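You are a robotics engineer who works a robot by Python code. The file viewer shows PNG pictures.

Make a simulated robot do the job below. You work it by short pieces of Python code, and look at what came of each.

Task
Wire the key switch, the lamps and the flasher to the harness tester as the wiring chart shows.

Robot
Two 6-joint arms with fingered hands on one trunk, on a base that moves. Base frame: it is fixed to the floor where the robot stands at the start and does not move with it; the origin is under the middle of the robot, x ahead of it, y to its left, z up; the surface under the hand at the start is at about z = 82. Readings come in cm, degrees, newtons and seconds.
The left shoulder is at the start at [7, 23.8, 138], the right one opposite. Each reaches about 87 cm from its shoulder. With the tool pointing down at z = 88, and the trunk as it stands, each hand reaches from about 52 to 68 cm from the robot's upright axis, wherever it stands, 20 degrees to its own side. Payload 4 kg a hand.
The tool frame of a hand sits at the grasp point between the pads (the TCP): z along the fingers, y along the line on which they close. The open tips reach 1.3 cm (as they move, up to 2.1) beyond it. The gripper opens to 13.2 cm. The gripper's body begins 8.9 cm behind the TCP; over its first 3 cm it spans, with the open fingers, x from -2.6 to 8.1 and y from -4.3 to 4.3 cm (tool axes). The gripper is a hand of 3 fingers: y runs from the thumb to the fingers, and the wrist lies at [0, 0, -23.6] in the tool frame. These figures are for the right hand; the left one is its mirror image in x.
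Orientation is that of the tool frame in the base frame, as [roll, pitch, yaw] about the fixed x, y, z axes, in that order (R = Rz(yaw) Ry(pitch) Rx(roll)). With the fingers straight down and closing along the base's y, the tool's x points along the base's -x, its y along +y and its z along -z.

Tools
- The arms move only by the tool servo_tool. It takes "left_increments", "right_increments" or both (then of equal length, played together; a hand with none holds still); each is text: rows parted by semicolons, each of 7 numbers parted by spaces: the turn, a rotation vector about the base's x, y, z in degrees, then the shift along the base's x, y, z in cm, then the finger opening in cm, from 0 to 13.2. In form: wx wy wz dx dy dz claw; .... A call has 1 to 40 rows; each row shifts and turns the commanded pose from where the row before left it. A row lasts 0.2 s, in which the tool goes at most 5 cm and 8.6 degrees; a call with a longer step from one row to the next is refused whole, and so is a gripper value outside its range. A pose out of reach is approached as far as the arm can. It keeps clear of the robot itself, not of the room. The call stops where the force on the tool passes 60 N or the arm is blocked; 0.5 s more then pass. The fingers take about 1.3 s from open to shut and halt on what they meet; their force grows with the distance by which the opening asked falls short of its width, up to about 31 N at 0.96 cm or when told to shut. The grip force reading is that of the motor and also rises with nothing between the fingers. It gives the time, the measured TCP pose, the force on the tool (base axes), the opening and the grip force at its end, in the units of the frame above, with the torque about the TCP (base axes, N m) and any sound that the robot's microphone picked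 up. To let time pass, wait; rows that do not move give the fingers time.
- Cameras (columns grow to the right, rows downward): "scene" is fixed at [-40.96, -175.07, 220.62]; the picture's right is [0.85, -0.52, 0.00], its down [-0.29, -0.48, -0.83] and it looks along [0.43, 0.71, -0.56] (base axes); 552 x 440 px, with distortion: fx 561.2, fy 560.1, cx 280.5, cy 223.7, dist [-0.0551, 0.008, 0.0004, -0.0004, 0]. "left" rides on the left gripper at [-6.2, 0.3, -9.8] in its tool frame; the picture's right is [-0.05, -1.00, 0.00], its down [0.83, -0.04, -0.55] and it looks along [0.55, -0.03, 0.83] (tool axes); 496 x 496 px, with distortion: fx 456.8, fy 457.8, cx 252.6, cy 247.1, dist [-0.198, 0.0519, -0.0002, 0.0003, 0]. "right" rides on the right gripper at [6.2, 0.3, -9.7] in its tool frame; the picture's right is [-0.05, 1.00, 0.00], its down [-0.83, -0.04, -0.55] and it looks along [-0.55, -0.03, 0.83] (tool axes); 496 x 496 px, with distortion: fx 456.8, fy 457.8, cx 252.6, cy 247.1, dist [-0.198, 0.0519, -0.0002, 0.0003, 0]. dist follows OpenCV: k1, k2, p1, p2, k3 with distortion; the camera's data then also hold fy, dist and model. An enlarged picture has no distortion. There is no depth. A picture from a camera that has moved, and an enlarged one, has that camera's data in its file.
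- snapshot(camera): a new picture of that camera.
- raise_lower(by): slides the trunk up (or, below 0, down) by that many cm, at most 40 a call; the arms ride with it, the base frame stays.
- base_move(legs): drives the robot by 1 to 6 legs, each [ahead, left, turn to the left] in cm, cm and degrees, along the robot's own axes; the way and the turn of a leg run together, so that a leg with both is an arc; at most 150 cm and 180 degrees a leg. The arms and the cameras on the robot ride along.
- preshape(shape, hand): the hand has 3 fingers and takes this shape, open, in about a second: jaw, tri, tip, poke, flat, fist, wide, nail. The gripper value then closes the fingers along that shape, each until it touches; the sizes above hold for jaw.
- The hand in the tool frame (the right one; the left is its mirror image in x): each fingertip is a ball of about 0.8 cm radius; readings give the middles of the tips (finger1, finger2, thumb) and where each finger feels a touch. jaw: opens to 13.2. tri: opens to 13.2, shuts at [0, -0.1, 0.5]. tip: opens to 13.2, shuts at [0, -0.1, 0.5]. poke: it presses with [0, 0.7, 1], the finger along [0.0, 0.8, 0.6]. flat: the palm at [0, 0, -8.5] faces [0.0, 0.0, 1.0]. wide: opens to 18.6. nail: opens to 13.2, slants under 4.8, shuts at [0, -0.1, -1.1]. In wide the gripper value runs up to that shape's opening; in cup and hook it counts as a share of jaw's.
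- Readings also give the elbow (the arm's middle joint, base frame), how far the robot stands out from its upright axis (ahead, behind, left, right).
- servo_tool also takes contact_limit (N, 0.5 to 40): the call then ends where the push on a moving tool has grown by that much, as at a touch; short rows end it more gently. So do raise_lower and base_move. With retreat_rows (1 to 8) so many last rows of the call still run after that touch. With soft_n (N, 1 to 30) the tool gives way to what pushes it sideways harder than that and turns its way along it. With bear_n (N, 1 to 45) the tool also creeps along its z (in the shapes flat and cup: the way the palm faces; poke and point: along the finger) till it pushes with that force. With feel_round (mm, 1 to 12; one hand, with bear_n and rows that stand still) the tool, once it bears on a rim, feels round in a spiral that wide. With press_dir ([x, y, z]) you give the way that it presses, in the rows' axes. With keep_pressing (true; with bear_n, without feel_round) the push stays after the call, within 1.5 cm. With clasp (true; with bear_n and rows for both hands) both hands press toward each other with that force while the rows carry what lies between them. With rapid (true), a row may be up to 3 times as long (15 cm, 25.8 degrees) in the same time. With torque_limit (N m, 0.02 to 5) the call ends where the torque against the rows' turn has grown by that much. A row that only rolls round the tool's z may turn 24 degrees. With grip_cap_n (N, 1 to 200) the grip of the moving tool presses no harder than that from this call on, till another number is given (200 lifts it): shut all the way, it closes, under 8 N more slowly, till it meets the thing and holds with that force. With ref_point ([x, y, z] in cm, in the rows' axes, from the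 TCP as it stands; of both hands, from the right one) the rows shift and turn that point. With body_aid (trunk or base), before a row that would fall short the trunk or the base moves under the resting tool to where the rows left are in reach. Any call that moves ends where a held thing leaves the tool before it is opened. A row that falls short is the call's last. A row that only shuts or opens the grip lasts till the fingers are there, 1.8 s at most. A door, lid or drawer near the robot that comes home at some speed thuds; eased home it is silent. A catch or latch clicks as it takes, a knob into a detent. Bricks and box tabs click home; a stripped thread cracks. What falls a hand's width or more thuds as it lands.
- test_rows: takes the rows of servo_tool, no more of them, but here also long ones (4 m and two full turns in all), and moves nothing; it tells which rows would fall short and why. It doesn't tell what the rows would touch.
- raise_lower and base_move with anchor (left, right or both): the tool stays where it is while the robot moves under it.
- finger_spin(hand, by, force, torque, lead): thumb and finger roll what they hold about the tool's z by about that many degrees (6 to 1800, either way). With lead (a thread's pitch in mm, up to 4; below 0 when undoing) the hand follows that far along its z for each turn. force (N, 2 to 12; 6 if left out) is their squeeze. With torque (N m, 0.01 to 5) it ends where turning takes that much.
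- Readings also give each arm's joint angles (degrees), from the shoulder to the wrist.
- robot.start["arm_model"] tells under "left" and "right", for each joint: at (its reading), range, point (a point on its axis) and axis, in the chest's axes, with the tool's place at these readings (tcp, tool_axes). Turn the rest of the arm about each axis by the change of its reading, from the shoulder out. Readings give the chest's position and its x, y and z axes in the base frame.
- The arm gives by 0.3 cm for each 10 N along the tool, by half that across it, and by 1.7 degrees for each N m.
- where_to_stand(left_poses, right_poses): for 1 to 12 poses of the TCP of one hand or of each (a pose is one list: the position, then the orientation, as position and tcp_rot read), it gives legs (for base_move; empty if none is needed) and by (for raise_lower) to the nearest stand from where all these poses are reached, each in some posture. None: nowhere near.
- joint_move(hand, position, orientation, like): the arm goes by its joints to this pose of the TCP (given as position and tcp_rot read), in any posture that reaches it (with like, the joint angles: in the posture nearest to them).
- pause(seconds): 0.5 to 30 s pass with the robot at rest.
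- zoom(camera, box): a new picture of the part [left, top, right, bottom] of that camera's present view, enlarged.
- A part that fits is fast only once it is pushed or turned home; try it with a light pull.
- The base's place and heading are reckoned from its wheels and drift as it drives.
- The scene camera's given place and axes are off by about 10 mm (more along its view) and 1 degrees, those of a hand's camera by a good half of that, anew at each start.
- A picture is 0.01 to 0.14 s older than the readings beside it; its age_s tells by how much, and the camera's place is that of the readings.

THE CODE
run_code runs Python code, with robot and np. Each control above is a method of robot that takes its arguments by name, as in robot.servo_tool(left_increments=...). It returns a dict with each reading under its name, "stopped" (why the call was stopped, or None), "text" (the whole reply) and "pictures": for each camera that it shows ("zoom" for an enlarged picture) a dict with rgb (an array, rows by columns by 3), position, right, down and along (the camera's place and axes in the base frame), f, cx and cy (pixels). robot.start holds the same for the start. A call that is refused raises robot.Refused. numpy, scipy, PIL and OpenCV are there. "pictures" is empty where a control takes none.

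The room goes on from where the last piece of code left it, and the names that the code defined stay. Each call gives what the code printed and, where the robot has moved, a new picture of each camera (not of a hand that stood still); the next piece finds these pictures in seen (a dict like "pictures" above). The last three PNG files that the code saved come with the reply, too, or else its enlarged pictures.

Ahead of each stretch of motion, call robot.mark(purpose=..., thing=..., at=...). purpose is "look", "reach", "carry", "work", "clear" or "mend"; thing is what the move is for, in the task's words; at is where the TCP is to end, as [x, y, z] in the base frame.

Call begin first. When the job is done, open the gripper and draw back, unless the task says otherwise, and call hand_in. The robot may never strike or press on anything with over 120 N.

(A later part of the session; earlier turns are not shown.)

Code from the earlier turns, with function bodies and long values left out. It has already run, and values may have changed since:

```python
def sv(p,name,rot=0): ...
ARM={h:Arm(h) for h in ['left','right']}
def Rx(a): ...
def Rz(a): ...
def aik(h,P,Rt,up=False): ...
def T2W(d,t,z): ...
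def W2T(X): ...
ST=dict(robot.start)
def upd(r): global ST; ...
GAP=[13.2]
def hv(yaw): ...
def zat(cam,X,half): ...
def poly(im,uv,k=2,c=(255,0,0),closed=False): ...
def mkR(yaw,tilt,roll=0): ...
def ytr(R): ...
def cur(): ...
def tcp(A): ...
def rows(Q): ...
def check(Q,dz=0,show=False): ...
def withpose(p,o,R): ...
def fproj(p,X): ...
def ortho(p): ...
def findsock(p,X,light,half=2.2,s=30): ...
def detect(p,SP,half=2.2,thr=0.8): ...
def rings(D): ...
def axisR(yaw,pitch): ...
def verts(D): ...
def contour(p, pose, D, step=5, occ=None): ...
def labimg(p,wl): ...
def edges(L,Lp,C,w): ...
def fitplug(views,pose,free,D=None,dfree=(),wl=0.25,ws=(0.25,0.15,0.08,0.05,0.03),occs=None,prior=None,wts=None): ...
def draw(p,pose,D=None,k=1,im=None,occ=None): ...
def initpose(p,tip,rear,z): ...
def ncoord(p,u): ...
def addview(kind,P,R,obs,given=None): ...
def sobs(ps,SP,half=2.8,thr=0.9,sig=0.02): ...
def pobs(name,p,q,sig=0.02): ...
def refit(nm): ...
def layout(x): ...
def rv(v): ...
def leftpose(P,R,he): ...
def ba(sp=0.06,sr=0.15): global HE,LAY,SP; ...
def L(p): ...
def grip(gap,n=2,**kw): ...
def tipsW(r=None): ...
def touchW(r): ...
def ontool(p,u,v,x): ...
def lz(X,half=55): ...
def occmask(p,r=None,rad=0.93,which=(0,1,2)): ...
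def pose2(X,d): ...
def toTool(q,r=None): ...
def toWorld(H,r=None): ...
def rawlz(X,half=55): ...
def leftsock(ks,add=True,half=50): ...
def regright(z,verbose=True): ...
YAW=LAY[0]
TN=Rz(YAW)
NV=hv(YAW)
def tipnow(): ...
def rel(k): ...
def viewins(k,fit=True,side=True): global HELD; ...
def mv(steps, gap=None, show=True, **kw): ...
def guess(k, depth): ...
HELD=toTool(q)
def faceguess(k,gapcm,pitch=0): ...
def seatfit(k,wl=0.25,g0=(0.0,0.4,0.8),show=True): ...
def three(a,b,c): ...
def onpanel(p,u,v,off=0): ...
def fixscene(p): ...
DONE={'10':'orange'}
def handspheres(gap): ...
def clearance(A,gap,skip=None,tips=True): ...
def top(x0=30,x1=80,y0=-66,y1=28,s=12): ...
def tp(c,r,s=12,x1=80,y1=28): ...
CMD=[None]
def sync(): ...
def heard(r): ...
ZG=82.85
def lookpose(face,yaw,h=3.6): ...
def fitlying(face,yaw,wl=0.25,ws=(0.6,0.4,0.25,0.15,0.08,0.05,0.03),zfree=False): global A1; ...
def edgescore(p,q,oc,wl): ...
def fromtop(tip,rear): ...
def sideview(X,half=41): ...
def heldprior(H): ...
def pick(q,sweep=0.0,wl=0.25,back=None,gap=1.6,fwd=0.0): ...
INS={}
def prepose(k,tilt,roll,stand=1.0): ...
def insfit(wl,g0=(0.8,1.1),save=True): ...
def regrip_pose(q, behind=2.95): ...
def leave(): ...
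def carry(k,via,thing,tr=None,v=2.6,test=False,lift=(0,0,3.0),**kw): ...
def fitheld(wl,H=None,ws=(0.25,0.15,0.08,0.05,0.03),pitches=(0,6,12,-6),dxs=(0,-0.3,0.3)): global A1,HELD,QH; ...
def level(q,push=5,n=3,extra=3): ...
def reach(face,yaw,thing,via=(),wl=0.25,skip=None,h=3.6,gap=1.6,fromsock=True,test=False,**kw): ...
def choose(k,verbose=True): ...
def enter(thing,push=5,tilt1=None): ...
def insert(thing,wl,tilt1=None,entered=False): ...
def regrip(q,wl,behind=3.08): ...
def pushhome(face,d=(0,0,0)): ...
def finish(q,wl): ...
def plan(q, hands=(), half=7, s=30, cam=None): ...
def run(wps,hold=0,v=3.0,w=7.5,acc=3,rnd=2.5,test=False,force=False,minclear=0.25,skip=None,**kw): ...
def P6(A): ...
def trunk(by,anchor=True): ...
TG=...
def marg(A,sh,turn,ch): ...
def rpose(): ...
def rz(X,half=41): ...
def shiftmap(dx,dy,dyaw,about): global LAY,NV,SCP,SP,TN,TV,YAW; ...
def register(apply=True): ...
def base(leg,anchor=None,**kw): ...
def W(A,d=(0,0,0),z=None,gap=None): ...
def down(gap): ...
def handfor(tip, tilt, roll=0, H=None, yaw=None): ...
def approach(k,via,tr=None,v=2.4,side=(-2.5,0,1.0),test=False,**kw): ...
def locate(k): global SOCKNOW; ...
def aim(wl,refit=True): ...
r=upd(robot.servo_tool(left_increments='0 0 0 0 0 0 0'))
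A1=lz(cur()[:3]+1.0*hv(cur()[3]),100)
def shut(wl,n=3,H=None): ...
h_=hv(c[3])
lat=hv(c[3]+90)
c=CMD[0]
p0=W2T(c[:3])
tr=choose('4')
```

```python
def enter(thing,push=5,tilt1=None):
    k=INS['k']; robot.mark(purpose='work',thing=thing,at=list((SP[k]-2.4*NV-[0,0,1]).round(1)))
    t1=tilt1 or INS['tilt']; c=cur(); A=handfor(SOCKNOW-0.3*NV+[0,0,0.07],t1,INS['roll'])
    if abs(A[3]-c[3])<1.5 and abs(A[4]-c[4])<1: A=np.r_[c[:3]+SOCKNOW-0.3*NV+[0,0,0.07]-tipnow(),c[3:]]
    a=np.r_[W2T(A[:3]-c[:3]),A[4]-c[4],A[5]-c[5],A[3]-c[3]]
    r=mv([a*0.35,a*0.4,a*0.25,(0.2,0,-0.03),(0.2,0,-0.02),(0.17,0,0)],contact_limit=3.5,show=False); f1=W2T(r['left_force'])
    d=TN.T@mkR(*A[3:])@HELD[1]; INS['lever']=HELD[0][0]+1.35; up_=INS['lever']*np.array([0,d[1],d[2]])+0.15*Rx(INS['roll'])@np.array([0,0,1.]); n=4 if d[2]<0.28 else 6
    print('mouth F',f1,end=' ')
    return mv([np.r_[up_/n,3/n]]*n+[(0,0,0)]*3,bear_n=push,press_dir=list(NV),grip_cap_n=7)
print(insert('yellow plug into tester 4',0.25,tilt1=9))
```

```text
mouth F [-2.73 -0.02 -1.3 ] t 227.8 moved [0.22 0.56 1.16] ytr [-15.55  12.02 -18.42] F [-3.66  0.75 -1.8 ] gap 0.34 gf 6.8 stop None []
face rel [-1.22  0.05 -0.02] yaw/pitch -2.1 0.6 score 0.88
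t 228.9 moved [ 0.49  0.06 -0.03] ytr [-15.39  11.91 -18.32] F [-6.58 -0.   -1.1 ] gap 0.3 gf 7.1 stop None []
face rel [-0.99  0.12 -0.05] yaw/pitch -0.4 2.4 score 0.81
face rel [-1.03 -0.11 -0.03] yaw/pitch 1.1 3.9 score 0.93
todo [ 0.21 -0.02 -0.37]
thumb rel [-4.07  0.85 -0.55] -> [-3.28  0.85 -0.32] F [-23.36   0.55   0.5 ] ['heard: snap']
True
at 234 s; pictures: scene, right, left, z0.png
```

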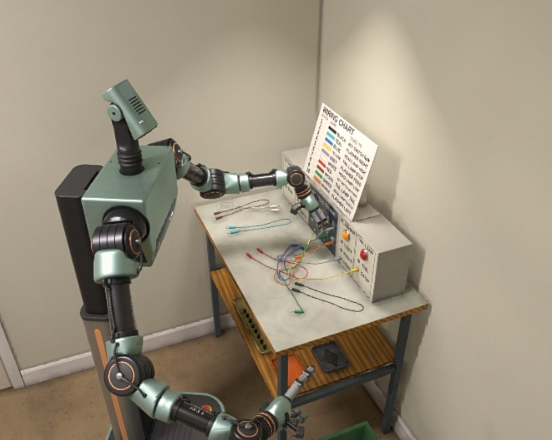

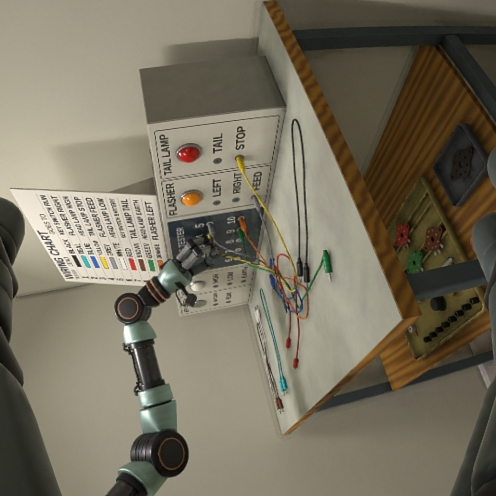

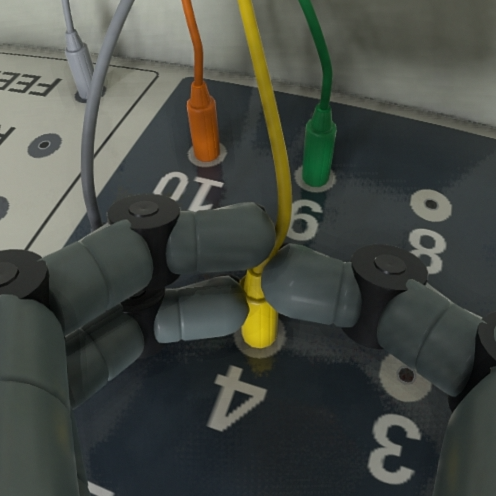

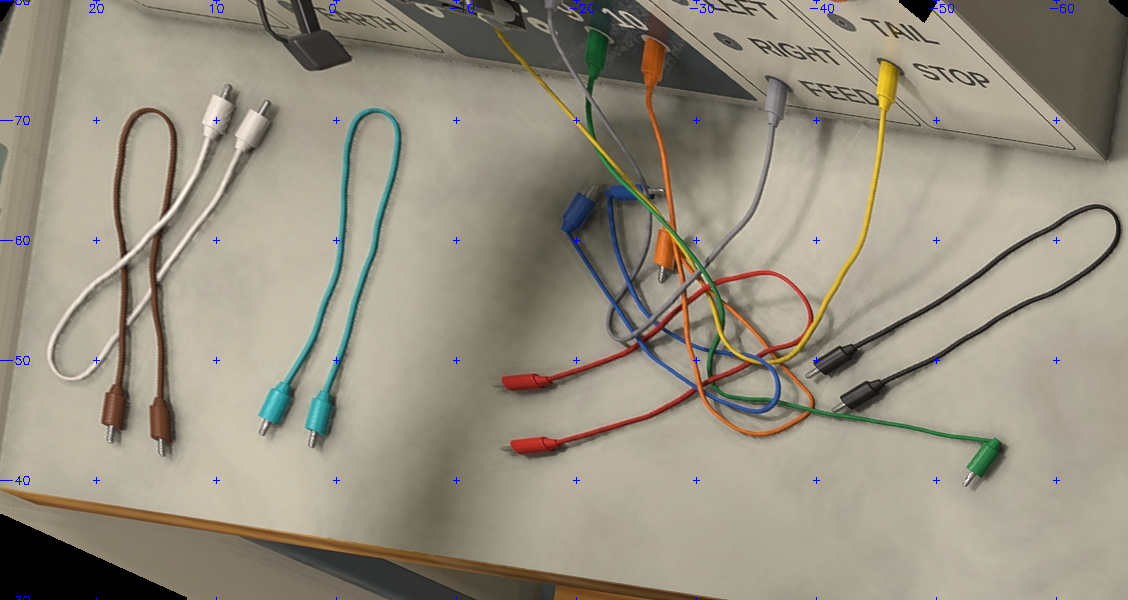

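```python
import inspect, types
names=[k for k,v in globals().items() if isinstance(v,types.FunctionType)]
print(names)
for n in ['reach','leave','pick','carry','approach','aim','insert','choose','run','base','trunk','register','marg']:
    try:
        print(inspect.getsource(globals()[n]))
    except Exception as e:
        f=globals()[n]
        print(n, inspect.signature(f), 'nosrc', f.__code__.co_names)
print(cur(), DONE)
```

```text
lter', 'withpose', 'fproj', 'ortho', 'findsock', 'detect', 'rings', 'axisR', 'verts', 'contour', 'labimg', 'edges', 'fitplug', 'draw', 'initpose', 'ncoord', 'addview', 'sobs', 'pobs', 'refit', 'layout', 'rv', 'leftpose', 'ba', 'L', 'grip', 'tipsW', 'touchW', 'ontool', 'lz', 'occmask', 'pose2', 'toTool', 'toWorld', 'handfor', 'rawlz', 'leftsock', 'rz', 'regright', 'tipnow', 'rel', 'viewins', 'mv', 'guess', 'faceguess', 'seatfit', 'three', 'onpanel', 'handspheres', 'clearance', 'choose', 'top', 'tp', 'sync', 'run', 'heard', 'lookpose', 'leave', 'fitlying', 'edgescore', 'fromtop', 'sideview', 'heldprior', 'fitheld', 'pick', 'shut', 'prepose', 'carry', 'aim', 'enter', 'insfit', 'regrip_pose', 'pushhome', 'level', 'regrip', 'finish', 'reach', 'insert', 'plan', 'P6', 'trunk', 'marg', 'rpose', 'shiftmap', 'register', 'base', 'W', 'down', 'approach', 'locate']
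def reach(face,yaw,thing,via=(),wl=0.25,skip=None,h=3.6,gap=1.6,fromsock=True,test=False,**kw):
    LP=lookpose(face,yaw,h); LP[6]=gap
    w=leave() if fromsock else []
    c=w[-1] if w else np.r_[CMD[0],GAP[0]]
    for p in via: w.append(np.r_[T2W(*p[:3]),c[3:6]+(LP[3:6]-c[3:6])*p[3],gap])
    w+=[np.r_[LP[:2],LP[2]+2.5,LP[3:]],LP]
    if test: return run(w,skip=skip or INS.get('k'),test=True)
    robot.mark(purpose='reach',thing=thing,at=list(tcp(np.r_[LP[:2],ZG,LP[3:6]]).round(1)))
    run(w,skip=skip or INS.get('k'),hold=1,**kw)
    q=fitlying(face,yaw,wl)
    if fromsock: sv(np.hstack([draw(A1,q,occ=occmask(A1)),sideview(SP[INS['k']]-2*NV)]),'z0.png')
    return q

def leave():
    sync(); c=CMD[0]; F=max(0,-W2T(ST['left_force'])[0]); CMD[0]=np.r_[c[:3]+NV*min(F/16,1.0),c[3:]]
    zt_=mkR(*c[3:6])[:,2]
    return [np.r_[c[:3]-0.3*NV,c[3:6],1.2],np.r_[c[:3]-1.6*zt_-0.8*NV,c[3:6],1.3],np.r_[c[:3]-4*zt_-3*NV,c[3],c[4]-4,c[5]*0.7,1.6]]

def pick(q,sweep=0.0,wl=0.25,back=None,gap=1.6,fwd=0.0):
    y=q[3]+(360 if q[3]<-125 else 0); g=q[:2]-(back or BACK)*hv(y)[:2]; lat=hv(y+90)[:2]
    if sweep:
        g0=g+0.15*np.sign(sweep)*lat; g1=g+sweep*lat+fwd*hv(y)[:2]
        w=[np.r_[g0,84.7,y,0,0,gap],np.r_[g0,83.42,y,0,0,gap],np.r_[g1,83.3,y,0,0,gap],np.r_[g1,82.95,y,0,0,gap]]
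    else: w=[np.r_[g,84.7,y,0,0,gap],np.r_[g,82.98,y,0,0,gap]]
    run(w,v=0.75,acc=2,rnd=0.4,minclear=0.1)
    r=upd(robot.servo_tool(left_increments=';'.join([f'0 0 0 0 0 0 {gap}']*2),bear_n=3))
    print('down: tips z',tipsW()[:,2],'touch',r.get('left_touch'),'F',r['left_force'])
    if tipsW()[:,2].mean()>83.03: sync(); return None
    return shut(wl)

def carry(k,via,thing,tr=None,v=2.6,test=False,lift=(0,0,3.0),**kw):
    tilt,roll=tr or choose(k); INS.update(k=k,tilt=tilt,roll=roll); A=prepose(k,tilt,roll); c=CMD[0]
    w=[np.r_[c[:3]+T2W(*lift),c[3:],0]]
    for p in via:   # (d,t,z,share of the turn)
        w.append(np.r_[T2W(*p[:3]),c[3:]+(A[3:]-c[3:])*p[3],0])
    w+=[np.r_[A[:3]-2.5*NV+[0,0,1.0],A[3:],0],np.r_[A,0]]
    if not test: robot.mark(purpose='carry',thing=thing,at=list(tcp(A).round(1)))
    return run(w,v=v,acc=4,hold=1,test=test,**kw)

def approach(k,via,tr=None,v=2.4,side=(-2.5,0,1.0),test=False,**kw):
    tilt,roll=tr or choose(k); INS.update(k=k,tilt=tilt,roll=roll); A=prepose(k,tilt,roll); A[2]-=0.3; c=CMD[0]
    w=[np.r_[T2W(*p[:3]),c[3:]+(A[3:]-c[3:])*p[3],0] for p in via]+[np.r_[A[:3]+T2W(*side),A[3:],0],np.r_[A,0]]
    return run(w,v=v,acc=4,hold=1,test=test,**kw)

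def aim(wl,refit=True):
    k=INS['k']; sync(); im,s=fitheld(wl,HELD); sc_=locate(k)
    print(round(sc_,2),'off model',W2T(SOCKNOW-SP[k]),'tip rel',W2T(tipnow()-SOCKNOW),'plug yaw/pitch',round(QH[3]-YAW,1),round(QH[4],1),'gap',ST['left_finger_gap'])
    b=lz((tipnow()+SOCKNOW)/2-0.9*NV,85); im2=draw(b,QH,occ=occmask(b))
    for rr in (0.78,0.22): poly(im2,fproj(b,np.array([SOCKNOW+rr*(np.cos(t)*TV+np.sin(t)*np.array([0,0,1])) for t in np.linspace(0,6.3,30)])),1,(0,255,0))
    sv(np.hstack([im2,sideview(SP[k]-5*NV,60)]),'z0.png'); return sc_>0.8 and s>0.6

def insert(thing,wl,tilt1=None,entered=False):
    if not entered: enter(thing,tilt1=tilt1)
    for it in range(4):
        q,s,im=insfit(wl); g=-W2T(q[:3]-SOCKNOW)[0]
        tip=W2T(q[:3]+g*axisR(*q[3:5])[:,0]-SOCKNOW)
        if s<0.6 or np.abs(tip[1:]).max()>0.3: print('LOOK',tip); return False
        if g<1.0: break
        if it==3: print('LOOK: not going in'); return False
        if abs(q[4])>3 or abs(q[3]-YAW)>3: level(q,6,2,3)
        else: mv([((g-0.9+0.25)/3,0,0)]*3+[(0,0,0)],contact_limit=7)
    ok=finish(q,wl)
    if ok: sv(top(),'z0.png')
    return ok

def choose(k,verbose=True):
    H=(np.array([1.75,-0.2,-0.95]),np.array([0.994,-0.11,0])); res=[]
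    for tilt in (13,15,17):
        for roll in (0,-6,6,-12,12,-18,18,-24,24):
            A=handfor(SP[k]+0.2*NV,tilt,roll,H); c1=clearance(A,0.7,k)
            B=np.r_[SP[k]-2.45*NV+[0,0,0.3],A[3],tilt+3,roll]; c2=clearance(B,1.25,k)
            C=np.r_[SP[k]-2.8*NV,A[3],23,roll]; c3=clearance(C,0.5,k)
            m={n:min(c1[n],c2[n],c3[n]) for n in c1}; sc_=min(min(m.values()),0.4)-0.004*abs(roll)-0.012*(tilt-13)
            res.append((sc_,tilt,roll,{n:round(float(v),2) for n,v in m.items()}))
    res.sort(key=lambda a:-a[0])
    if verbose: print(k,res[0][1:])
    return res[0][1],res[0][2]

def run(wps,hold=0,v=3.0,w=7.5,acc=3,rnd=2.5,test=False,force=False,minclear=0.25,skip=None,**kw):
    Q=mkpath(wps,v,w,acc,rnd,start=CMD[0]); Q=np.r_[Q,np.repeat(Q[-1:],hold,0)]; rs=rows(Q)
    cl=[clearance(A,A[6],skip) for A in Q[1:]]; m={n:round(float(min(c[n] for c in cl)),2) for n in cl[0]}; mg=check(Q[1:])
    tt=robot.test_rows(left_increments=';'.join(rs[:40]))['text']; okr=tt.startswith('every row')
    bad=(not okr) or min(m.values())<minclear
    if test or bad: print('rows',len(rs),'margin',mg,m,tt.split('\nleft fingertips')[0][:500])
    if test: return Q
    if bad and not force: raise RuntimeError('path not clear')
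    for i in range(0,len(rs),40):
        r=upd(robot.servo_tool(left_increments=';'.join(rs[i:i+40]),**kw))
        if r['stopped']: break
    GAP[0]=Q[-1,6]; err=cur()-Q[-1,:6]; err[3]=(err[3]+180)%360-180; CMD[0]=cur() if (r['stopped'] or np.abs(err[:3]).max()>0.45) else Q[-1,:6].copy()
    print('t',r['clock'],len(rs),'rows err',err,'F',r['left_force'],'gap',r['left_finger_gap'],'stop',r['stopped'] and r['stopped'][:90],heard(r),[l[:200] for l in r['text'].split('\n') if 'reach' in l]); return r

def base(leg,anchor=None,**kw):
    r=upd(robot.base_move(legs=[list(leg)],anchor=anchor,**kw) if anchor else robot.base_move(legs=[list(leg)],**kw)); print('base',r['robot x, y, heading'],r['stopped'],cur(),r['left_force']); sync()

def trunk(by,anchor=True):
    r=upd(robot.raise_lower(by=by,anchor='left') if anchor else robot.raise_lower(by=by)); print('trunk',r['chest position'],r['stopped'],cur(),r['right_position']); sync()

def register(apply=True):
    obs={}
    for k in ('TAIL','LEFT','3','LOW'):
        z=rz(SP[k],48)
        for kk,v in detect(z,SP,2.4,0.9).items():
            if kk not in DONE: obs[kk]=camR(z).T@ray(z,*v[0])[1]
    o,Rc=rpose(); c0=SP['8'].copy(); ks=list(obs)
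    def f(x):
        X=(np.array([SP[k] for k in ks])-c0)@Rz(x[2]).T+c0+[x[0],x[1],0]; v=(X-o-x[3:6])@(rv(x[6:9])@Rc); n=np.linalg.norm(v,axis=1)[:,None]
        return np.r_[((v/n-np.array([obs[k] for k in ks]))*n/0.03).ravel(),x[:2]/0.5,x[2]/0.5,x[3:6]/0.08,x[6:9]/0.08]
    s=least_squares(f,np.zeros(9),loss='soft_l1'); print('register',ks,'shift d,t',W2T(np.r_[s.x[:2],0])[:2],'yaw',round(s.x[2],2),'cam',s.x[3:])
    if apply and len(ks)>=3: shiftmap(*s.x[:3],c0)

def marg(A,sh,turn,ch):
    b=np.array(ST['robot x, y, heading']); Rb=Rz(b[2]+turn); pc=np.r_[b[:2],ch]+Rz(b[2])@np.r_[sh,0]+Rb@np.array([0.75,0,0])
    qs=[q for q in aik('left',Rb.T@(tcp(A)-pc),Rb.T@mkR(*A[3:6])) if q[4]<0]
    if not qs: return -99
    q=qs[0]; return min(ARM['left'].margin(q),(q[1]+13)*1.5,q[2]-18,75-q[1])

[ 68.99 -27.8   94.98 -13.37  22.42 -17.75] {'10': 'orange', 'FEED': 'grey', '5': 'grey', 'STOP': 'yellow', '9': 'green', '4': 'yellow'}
at 234 s; pictures: none, as the robot has not moved
```

```python
print(names)
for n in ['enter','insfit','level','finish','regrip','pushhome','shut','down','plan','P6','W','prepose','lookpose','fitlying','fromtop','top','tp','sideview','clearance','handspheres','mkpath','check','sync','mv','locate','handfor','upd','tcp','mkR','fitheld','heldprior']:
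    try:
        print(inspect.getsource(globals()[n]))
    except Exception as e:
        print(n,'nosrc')
sv(top(),'z0.png')
```

```text
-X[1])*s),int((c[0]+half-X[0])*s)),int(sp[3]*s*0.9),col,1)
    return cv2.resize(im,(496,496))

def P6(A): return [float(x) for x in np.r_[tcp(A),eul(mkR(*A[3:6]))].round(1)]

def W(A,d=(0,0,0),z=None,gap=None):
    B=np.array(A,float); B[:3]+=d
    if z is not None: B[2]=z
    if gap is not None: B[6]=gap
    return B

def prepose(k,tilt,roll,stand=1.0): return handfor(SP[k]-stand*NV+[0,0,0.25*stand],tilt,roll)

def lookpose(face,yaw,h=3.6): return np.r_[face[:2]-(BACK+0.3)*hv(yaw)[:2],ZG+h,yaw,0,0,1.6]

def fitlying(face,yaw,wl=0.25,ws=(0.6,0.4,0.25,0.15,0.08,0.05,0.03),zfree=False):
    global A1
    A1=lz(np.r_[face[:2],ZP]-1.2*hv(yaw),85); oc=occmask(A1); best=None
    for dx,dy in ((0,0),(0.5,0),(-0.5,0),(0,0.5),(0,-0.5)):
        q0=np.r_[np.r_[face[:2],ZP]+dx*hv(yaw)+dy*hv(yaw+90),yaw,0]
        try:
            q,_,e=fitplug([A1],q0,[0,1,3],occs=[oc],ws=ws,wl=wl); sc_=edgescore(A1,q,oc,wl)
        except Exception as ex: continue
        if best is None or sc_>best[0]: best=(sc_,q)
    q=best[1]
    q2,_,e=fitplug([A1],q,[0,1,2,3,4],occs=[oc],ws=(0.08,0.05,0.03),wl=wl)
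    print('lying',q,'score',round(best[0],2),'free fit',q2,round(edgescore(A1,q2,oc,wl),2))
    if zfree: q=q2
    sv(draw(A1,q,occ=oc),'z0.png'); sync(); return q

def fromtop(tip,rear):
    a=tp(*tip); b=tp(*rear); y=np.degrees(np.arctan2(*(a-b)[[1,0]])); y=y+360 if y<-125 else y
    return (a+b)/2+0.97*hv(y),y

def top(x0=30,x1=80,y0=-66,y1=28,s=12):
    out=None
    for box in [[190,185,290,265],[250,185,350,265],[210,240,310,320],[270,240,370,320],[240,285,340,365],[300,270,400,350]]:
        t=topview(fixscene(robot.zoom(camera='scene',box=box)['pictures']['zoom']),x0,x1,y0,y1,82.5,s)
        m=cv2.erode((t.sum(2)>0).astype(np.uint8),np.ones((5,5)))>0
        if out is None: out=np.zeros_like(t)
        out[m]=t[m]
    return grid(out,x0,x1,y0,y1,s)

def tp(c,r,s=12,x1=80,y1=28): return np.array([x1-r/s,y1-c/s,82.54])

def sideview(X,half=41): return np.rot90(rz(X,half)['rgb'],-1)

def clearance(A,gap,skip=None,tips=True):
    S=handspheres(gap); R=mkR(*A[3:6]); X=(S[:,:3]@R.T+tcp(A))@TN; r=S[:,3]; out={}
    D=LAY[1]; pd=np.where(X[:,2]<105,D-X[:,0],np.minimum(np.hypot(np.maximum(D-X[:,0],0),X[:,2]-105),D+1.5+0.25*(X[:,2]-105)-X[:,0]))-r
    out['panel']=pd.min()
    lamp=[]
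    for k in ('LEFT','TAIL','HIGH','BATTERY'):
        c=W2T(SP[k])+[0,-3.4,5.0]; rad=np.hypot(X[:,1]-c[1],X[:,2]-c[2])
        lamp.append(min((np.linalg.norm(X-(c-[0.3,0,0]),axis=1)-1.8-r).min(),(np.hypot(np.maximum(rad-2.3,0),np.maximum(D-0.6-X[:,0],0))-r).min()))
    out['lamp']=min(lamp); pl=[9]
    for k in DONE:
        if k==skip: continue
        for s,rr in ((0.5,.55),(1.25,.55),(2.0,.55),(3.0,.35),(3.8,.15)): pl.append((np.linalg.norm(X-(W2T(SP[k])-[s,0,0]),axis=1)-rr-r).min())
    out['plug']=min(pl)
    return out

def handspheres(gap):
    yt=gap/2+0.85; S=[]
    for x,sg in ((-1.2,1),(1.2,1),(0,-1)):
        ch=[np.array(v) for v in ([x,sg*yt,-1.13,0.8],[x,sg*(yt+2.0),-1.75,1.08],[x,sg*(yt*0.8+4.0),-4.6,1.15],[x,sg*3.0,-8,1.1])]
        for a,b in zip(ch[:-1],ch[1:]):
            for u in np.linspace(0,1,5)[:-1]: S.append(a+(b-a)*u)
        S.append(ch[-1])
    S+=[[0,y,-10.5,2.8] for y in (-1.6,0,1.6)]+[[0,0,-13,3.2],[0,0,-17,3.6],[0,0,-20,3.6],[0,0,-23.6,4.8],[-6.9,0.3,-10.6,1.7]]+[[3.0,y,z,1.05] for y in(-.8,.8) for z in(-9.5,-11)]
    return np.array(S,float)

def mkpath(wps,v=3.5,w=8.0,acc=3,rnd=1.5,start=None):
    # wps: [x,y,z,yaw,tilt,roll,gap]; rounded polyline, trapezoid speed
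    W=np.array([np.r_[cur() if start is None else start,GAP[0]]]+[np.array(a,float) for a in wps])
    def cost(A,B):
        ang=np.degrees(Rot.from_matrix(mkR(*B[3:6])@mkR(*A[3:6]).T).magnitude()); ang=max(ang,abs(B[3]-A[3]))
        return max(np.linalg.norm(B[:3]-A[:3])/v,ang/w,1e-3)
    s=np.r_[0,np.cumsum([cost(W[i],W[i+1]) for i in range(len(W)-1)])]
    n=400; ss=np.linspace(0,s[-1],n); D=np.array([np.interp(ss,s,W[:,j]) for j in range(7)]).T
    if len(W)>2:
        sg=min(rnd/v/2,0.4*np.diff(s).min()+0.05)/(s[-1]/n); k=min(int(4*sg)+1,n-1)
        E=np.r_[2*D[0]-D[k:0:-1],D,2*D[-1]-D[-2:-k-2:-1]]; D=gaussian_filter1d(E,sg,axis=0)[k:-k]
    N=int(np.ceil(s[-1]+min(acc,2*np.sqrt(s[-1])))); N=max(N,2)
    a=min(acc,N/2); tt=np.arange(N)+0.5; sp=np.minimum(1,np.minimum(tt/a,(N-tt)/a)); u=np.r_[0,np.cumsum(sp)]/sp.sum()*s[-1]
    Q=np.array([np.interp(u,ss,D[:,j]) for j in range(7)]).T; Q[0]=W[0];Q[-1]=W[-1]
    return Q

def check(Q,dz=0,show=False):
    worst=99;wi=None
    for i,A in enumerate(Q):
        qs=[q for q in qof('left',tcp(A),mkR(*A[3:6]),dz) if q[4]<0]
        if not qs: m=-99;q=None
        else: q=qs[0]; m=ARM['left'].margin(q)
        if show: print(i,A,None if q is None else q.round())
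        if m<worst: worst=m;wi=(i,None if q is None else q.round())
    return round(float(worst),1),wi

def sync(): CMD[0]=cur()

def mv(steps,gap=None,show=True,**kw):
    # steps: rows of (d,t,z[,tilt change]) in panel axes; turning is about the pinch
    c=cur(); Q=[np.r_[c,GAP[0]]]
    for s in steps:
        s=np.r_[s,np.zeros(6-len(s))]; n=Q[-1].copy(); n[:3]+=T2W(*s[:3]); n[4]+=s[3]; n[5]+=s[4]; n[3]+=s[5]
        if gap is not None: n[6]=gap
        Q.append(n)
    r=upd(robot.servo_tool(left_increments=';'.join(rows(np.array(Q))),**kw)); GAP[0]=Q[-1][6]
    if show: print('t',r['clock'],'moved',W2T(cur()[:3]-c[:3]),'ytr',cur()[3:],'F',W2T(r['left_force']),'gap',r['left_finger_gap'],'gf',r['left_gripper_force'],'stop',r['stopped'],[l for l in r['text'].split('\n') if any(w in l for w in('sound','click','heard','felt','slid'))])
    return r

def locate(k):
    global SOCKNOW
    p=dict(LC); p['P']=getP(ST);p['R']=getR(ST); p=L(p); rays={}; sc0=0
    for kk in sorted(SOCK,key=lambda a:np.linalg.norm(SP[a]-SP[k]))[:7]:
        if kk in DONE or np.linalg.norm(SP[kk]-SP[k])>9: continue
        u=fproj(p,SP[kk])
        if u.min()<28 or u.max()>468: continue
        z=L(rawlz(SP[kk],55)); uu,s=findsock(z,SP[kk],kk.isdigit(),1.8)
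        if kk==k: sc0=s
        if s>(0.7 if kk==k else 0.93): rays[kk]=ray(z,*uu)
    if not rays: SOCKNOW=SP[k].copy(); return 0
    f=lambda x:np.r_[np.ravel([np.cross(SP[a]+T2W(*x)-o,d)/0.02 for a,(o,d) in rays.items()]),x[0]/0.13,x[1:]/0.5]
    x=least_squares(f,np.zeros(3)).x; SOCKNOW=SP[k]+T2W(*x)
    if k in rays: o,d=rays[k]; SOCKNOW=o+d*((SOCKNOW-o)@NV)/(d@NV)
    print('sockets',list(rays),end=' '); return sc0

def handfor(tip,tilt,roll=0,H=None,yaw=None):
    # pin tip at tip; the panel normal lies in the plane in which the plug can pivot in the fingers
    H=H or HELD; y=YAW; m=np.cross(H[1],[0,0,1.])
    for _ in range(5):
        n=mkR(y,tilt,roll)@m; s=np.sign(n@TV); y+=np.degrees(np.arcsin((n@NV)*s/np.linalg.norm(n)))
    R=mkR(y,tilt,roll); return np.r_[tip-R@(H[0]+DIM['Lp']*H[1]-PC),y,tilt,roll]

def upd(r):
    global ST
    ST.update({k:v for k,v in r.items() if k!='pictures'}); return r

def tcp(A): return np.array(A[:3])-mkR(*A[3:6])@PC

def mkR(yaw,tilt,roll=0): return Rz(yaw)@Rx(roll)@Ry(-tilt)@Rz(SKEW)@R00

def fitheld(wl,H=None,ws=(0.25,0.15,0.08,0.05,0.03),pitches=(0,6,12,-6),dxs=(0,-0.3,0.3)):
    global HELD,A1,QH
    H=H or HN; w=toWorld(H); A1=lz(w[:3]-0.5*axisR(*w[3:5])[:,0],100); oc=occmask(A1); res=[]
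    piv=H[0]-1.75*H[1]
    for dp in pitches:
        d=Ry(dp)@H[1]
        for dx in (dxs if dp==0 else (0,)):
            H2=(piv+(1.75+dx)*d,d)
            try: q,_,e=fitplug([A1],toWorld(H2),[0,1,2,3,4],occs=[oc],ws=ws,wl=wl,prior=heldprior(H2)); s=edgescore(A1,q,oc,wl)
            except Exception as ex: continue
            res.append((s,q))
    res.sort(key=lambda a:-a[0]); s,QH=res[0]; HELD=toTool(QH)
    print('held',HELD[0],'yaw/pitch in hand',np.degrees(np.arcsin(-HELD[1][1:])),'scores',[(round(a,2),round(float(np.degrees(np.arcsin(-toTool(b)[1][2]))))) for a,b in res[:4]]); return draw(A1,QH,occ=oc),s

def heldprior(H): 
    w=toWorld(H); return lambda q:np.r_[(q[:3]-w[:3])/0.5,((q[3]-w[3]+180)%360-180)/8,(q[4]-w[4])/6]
at 234 s; pictures: z0.png
```

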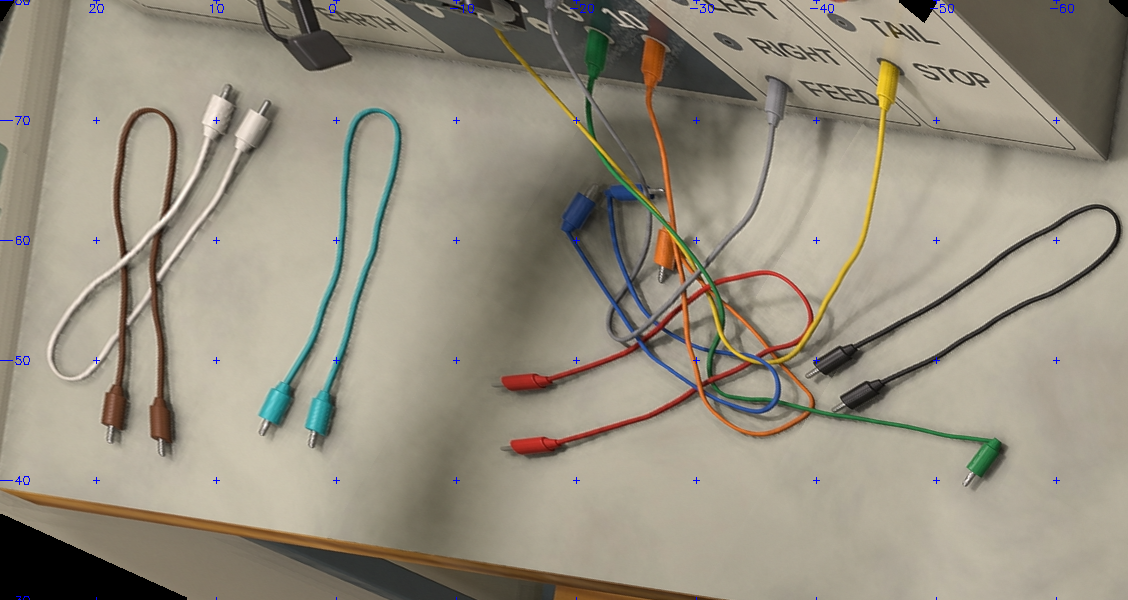

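```python
print(TG if 'TG' in globals() else None)
sv(robot.zoom(camera='scene',box=[150,140,430,370])['pictures']['zoom']['rgb'],'z1.png')
```

```text
{'greenA': [array([  46.  ,  -56.  ,   82.85, -120.  ,    0.  ,    0.  ]), array([  46.  ,  -56.  ,   87.85, -120.  ,    0.  ,    0.  ])], 'greenB': [array([ 43.5 , -49.7 ,  82.85, 173.  ,   0.  ,   0.  ]), array([ 43.5 , -49.7 ,  87.85, 173.  ,   0.  ,   0.  ])], 'black': [array([ 47.  , -45.  ,  82.85, 117.  ,   0.  ,   0.  ]), array([ 47.  , -45.  ,  87.85, 117.  ,   0.  ,   0.  ])], 'brown': [array([ 45.7 ,  14.  ,  82.85, 178.  ,   0.  ,   0.  ]), array([ 45.7 ,  18.  ,  82.85, 178.  ,   0.  ,   0.  ]), array([ 45.7 ,  14.  ,  87.85, 178.  ,   0.  ,   0.  ]), array([ 45.7 ,  18.  ,  87.85, 178.  ,   0.  ,   0.  ])], 'teal': [array([ 46.  ,   4.  ,  82.85, 165.  ,   0.  ,   0.  ]), array([ 46.  ,   4.  ,  87.85, 165.  ,   0.  ,   0.  ])], 'red': [array([ 42.  , -16.5 ,  82.85,  88.  ,   0.  ,   0.  ]), array([ 42.  , -16.5 ,  87.85,  88.  ,   0.  ,   0.  ])], 'white': [array([ 69.  ,   9.  ,  82.85, -22.  ,   0.  ,   0.  ]), array([ 69.  ,   9.  ,  87.85, -22.  ,   0.  ,   0.  ])], 'EARTH': [array([ 73.64,  -0.24,  85.59, -13.95,  13.  , -10.  ]), array([ 73.64,  -0.24,  85.59, -13.95,  24.  , -10.  ])], 'HIGH': [array([ 73.64,  -0.24,  93.59, -13.95,  13.  , -10.  ]), array([ 73.64,  -0.24,  93.59, -13.95,  24.  , -10.  ])], 'RUN': [array([ 75.67,  12.6 ,  89.59, -13.95,  13.  , -10.  ]), array([ 75.67,  12.6 ,  89.59, -13.95,  24.  , -10.  ])], 'BATTERY': [array([ 75.67,  12.6 ,  93.59, -13.95,  13.  , -10.  ]), array([ 75.67,  12.6 ,  93.59, -13.95,  24.  , -10.  ])], 'TAIL': [array([ 65.41, -52.55,  93.59, -13.95,  13.  , -10.  ]), array([ 65.41, -52.55,  93.59, -13.95,  24.  , -10.  ])], 'LEFT': [array([ 67.43,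 -39.71,  93.59, -13.95,  13.  , -10.  ]), array([ 67.43, -39.71,  93.59, -13.95,  24.  , -10.  ])], '1': [array([ 71.44, -14.23,  95.09, -13.95,  13.  , -10.  ]), array([ 71.44, -14.23,  95.09, -13.95,  24.  , -10.  ])], '4': [array([ 69.29, -27.86,  95.09, -13.95,  13.  , -10.  ]), array([ 69.29, -27.86,  95.09, -13.95,  24.  , -10.  ])], '9': [array([ 69.29, -27.86,  88.09, -13.95,  13.  , -10.  ]), array([ 69.29, -27.86,  88.09, -13.95,  24.  , -10.  ])]}
at 234 s; pictures: z1.png
```

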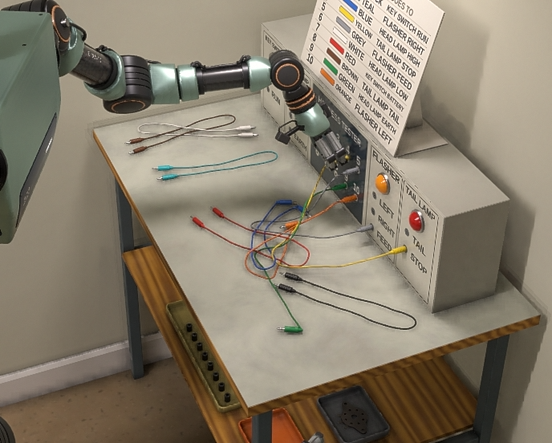

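```python
t=top(38,68,-48,-12,30); sv(t,'z0.png')
z=zat('scene',np.array([50,-32,83]),24); sv(z['rgb'] if isinstance(z,dict) else z,'z1.png')
r=robot.snapshot(camera='right')['pictures']['right']; sv(np.rot90(r['rgb'],-1),'z2.png')
```

```text
at 234 s; pictures: z0.png, z1.png, z2.png
```

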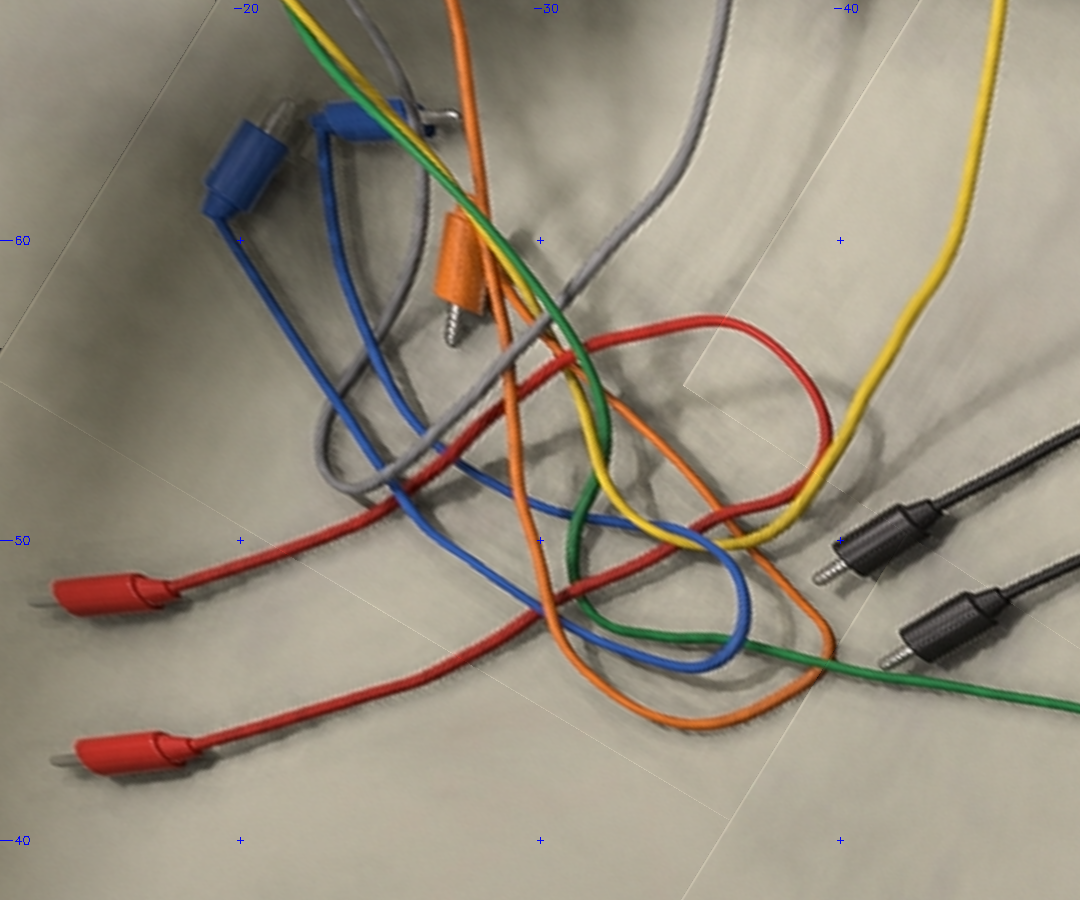

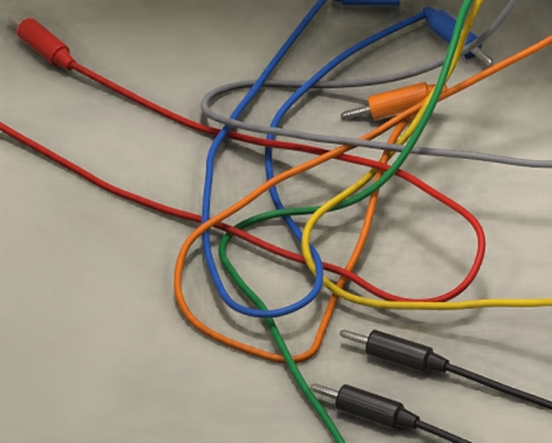

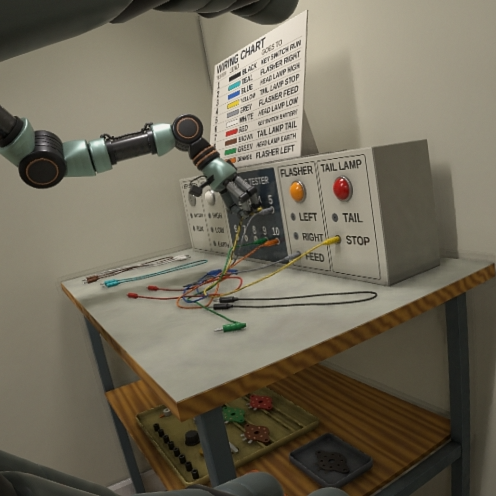

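```python
print({k:ST[k] for k in ST if k not in('text',)})
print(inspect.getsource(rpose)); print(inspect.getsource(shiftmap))
b=np.array(ST['robot x, y, heading']); print('base dt',W2T(np.r_[b[:2],0]),'right hand dt',W2T(np.array(ST['right_position'])))
D0=dict(DONE)
DONE['7']='x'; choose('8'); DONE.clear(); DONE.update(D0)
for k in ('8','EARTH','TAIL','RIGHT'): choose(k)
z=top(40,76,-8,28,26); sv(z,'z0.png')
```

```text
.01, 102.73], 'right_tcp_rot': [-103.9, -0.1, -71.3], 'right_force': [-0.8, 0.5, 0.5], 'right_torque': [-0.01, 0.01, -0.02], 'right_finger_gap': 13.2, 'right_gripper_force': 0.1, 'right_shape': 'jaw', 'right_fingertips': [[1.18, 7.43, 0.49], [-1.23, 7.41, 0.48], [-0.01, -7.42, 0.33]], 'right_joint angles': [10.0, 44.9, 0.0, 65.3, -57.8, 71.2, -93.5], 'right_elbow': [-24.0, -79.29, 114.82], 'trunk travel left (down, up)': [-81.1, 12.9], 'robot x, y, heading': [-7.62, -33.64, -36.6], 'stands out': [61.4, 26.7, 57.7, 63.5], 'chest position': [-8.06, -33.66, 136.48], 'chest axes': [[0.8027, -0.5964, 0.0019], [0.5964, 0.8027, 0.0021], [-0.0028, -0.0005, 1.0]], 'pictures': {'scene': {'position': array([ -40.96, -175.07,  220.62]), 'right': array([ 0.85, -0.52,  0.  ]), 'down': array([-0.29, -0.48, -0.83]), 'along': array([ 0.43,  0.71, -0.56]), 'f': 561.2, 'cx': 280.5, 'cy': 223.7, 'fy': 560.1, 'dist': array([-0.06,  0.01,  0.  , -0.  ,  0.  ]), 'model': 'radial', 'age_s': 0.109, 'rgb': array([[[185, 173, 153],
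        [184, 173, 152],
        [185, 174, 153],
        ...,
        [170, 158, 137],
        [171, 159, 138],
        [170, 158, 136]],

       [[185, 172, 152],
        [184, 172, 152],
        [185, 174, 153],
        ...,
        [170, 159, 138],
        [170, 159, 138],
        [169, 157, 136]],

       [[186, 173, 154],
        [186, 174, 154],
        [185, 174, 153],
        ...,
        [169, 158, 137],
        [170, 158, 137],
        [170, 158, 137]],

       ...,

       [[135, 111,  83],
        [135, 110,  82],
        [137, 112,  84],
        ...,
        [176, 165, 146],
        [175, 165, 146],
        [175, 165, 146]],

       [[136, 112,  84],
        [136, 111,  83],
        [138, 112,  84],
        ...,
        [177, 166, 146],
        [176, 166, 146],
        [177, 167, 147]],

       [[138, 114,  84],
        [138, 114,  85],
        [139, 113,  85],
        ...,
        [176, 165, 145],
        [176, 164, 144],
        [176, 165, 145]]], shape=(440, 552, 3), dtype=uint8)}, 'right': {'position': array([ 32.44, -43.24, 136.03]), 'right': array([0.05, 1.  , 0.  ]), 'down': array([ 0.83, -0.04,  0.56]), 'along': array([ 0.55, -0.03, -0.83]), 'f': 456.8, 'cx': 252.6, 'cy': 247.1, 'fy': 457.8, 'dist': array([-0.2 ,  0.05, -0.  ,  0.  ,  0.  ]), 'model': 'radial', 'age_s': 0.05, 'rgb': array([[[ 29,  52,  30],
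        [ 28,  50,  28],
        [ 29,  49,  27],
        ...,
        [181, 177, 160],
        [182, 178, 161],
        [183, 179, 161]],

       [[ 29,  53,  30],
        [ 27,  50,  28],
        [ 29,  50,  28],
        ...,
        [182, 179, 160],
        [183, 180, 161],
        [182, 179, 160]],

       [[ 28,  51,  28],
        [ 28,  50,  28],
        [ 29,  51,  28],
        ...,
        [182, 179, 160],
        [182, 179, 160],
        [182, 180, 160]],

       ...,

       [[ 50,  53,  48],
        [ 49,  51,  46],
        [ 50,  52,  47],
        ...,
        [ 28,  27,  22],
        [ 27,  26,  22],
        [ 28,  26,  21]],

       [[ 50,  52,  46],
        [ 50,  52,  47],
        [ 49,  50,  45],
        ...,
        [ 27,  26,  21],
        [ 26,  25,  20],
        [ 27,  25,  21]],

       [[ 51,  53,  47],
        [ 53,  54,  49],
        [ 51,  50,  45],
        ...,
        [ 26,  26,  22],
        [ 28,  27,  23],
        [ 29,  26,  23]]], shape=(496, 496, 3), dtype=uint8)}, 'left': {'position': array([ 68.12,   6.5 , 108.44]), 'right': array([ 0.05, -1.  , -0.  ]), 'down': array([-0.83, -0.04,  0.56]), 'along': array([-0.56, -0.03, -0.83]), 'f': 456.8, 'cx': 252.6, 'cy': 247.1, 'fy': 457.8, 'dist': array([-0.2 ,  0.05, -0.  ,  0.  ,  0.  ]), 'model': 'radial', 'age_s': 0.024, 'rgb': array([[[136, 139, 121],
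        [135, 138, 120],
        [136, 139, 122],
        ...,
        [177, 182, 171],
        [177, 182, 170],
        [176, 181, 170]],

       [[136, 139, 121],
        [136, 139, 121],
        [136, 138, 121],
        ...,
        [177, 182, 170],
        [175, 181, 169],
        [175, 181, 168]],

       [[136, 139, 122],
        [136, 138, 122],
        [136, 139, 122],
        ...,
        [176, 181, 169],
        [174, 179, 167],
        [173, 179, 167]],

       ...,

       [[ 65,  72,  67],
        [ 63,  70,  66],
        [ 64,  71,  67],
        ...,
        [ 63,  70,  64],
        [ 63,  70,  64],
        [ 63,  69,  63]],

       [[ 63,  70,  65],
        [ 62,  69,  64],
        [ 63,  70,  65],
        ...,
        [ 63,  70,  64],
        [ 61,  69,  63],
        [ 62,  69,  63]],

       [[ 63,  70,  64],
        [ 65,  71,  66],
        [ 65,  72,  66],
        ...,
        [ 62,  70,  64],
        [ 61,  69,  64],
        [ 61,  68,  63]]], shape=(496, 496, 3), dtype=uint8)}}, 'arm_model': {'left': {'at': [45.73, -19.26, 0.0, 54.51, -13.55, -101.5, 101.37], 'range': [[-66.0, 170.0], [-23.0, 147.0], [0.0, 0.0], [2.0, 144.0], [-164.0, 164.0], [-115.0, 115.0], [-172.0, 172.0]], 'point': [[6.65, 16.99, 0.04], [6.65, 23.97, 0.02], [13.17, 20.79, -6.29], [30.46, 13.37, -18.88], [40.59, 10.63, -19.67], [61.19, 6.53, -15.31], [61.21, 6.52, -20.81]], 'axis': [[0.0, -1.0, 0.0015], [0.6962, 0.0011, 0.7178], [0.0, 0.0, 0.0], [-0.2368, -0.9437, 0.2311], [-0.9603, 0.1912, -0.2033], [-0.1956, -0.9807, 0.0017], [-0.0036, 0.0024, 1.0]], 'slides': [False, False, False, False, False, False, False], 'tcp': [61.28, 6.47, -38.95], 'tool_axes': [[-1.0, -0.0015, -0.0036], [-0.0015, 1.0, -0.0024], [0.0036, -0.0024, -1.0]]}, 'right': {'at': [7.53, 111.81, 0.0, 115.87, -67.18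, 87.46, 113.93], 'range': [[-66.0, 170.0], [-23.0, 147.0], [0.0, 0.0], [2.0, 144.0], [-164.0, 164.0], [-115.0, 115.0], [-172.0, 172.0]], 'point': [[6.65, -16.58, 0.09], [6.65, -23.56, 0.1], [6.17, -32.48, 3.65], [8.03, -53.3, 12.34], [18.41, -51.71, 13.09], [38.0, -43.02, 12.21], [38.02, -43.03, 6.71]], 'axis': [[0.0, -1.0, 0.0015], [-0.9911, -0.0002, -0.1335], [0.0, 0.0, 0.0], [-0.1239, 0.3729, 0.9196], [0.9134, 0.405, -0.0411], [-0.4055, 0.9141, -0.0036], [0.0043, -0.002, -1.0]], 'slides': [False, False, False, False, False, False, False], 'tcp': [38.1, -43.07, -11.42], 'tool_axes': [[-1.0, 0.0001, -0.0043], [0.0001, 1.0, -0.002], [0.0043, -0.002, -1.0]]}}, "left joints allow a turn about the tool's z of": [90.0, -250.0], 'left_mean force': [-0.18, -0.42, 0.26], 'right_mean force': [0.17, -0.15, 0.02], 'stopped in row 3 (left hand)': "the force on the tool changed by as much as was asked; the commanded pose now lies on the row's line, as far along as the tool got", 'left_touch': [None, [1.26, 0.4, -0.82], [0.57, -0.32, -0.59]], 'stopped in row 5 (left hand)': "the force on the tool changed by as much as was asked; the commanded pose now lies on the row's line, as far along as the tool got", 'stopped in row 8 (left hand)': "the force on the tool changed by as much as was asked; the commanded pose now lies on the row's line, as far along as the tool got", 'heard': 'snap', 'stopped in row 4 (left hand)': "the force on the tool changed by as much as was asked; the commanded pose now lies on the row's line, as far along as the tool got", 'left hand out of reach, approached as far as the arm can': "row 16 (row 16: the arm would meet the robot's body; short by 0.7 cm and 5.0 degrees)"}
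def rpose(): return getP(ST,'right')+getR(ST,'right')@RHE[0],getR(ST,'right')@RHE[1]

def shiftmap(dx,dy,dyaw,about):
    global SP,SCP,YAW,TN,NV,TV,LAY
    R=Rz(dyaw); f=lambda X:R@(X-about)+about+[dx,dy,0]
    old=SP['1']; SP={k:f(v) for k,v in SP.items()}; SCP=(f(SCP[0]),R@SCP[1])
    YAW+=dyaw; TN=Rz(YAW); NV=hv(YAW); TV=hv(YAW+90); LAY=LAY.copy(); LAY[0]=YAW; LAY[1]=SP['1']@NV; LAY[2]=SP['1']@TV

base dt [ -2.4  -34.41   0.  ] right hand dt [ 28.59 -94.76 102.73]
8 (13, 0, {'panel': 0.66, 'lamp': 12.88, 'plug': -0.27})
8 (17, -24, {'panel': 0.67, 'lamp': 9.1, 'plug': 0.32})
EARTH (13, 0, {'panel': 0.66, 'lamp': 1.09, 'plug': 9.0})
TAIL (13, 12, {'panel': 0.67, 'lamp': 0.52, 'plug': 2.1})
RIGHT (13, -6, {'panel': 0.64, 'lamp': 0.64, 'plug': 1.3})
at 234 s; pictures: z0.png
```

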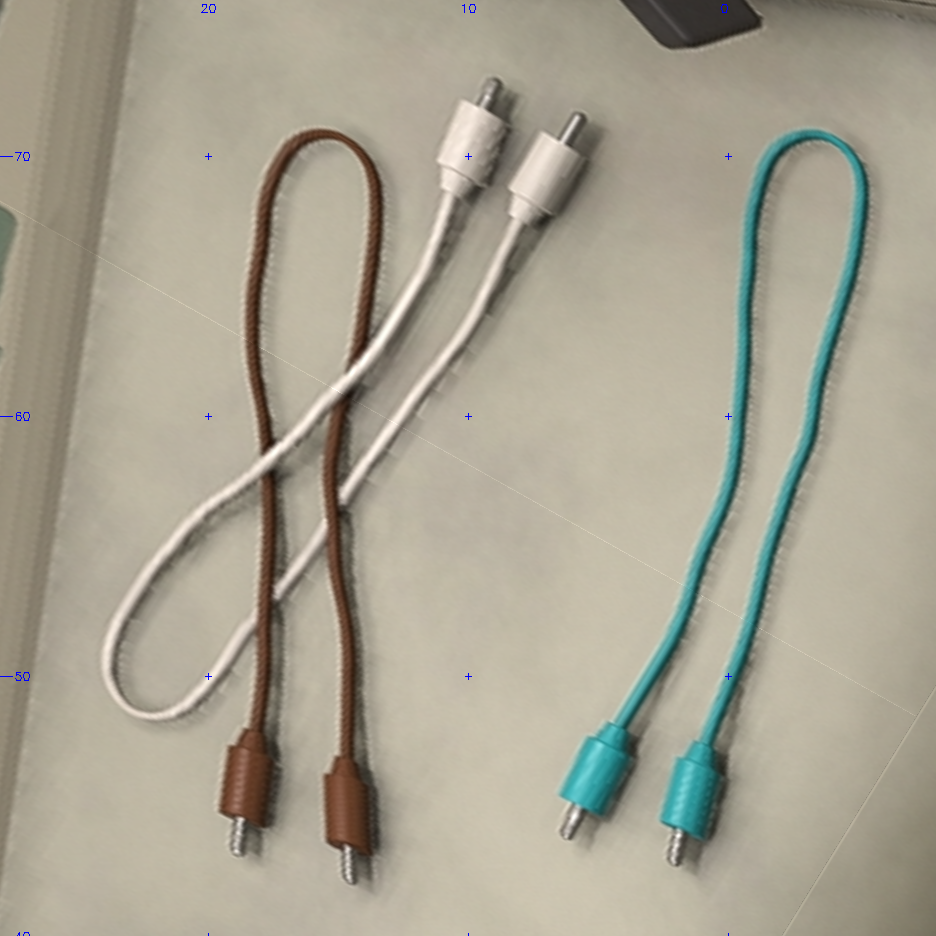

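```python
def margS(A,d,t,hd,ch):
    Rb=Rz(hd); pc=T2W(d,t,ch)+Rb@np.array([0.75,0,0])+np.array([-1.0,0.4,0])
    qs=[q for q in aik('left',Rb.T@(tcp(A)-pc),Rb.T@mkR(*A[3:6])) if q[4]<0]
    if not qs: return -99
    q=qs[0]; return min(ARM['left'].margin(q),(q[1]+13)*1.5,q[2]-18,75-q[1])
def pk(x,y,yaw): return [np.array([x,y,ZG,yaw,0,0]),np.array([x,y,ZG+6,yaw,0,0])]
def sk(k,roll): return [np.r_[SP[k]-4.2*NV,YAW-6,13,roll],np.r_[SP[k]-2.6*NV,YAW-5,24,roll]]
T2={'green':pk(41.8,-54.3,150),'black':pk(49.8,-42,117)+pk(46.8,-44.3,117),'brown1':pk(45.5,14.6,180),'brown2':pk(46.6,18.4,178),'teal1':pk(46,1.4,172),'teal2':pk(46.8,5,158),
 'white1':pk(70,9.8,-20),'white2':pk(68.8,7,-28),'red':pk(48.2,-16,92)+pk(43,-16.5,95),'blue1':pk(62.4,-20,-30),'orange2':pk(59,-27.5,175)}
for k,ro in (('EARTH',0),('LOW',0),('HIGH',0),('RUN',0),('BATTERY',0),('1',-18),('3',-18),('6',-22),('8',-22),('RIGHT',-6),('LEFT',0),('TAIL',12)): T2[k]=sk(k,ro)
import time; t0=time.time()
print(list(T2))
def row(s): return np.array([min(margS(A,*s) for A in T2[k]) for k in T2])
print('now',row((-2.4,-34.4,-36.6,136.5)).round(),time.time()-t0)
```

```text
['green', 'black', 'brown1', 'brown2', 'teal1', 'teal2', 'white1', 'white2', 'red', 'blue1', 'orange2', 'EARTH', 'LOW', 'HIGH', 'RUN', 'BATTERY', '1', '3', '6', '8', 'RIGHT', 'LEFT', 'TAIL']
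now [ -3.  11. -99. -99. -99. -99. -99. -99.  12.  25.  20. -99. -99.  13. -99. -99.  21.  29. -99.  25.  37.  29.   8.] 0.050987958908081055
at 234 s; pictures: none, as the robot has not moved
```

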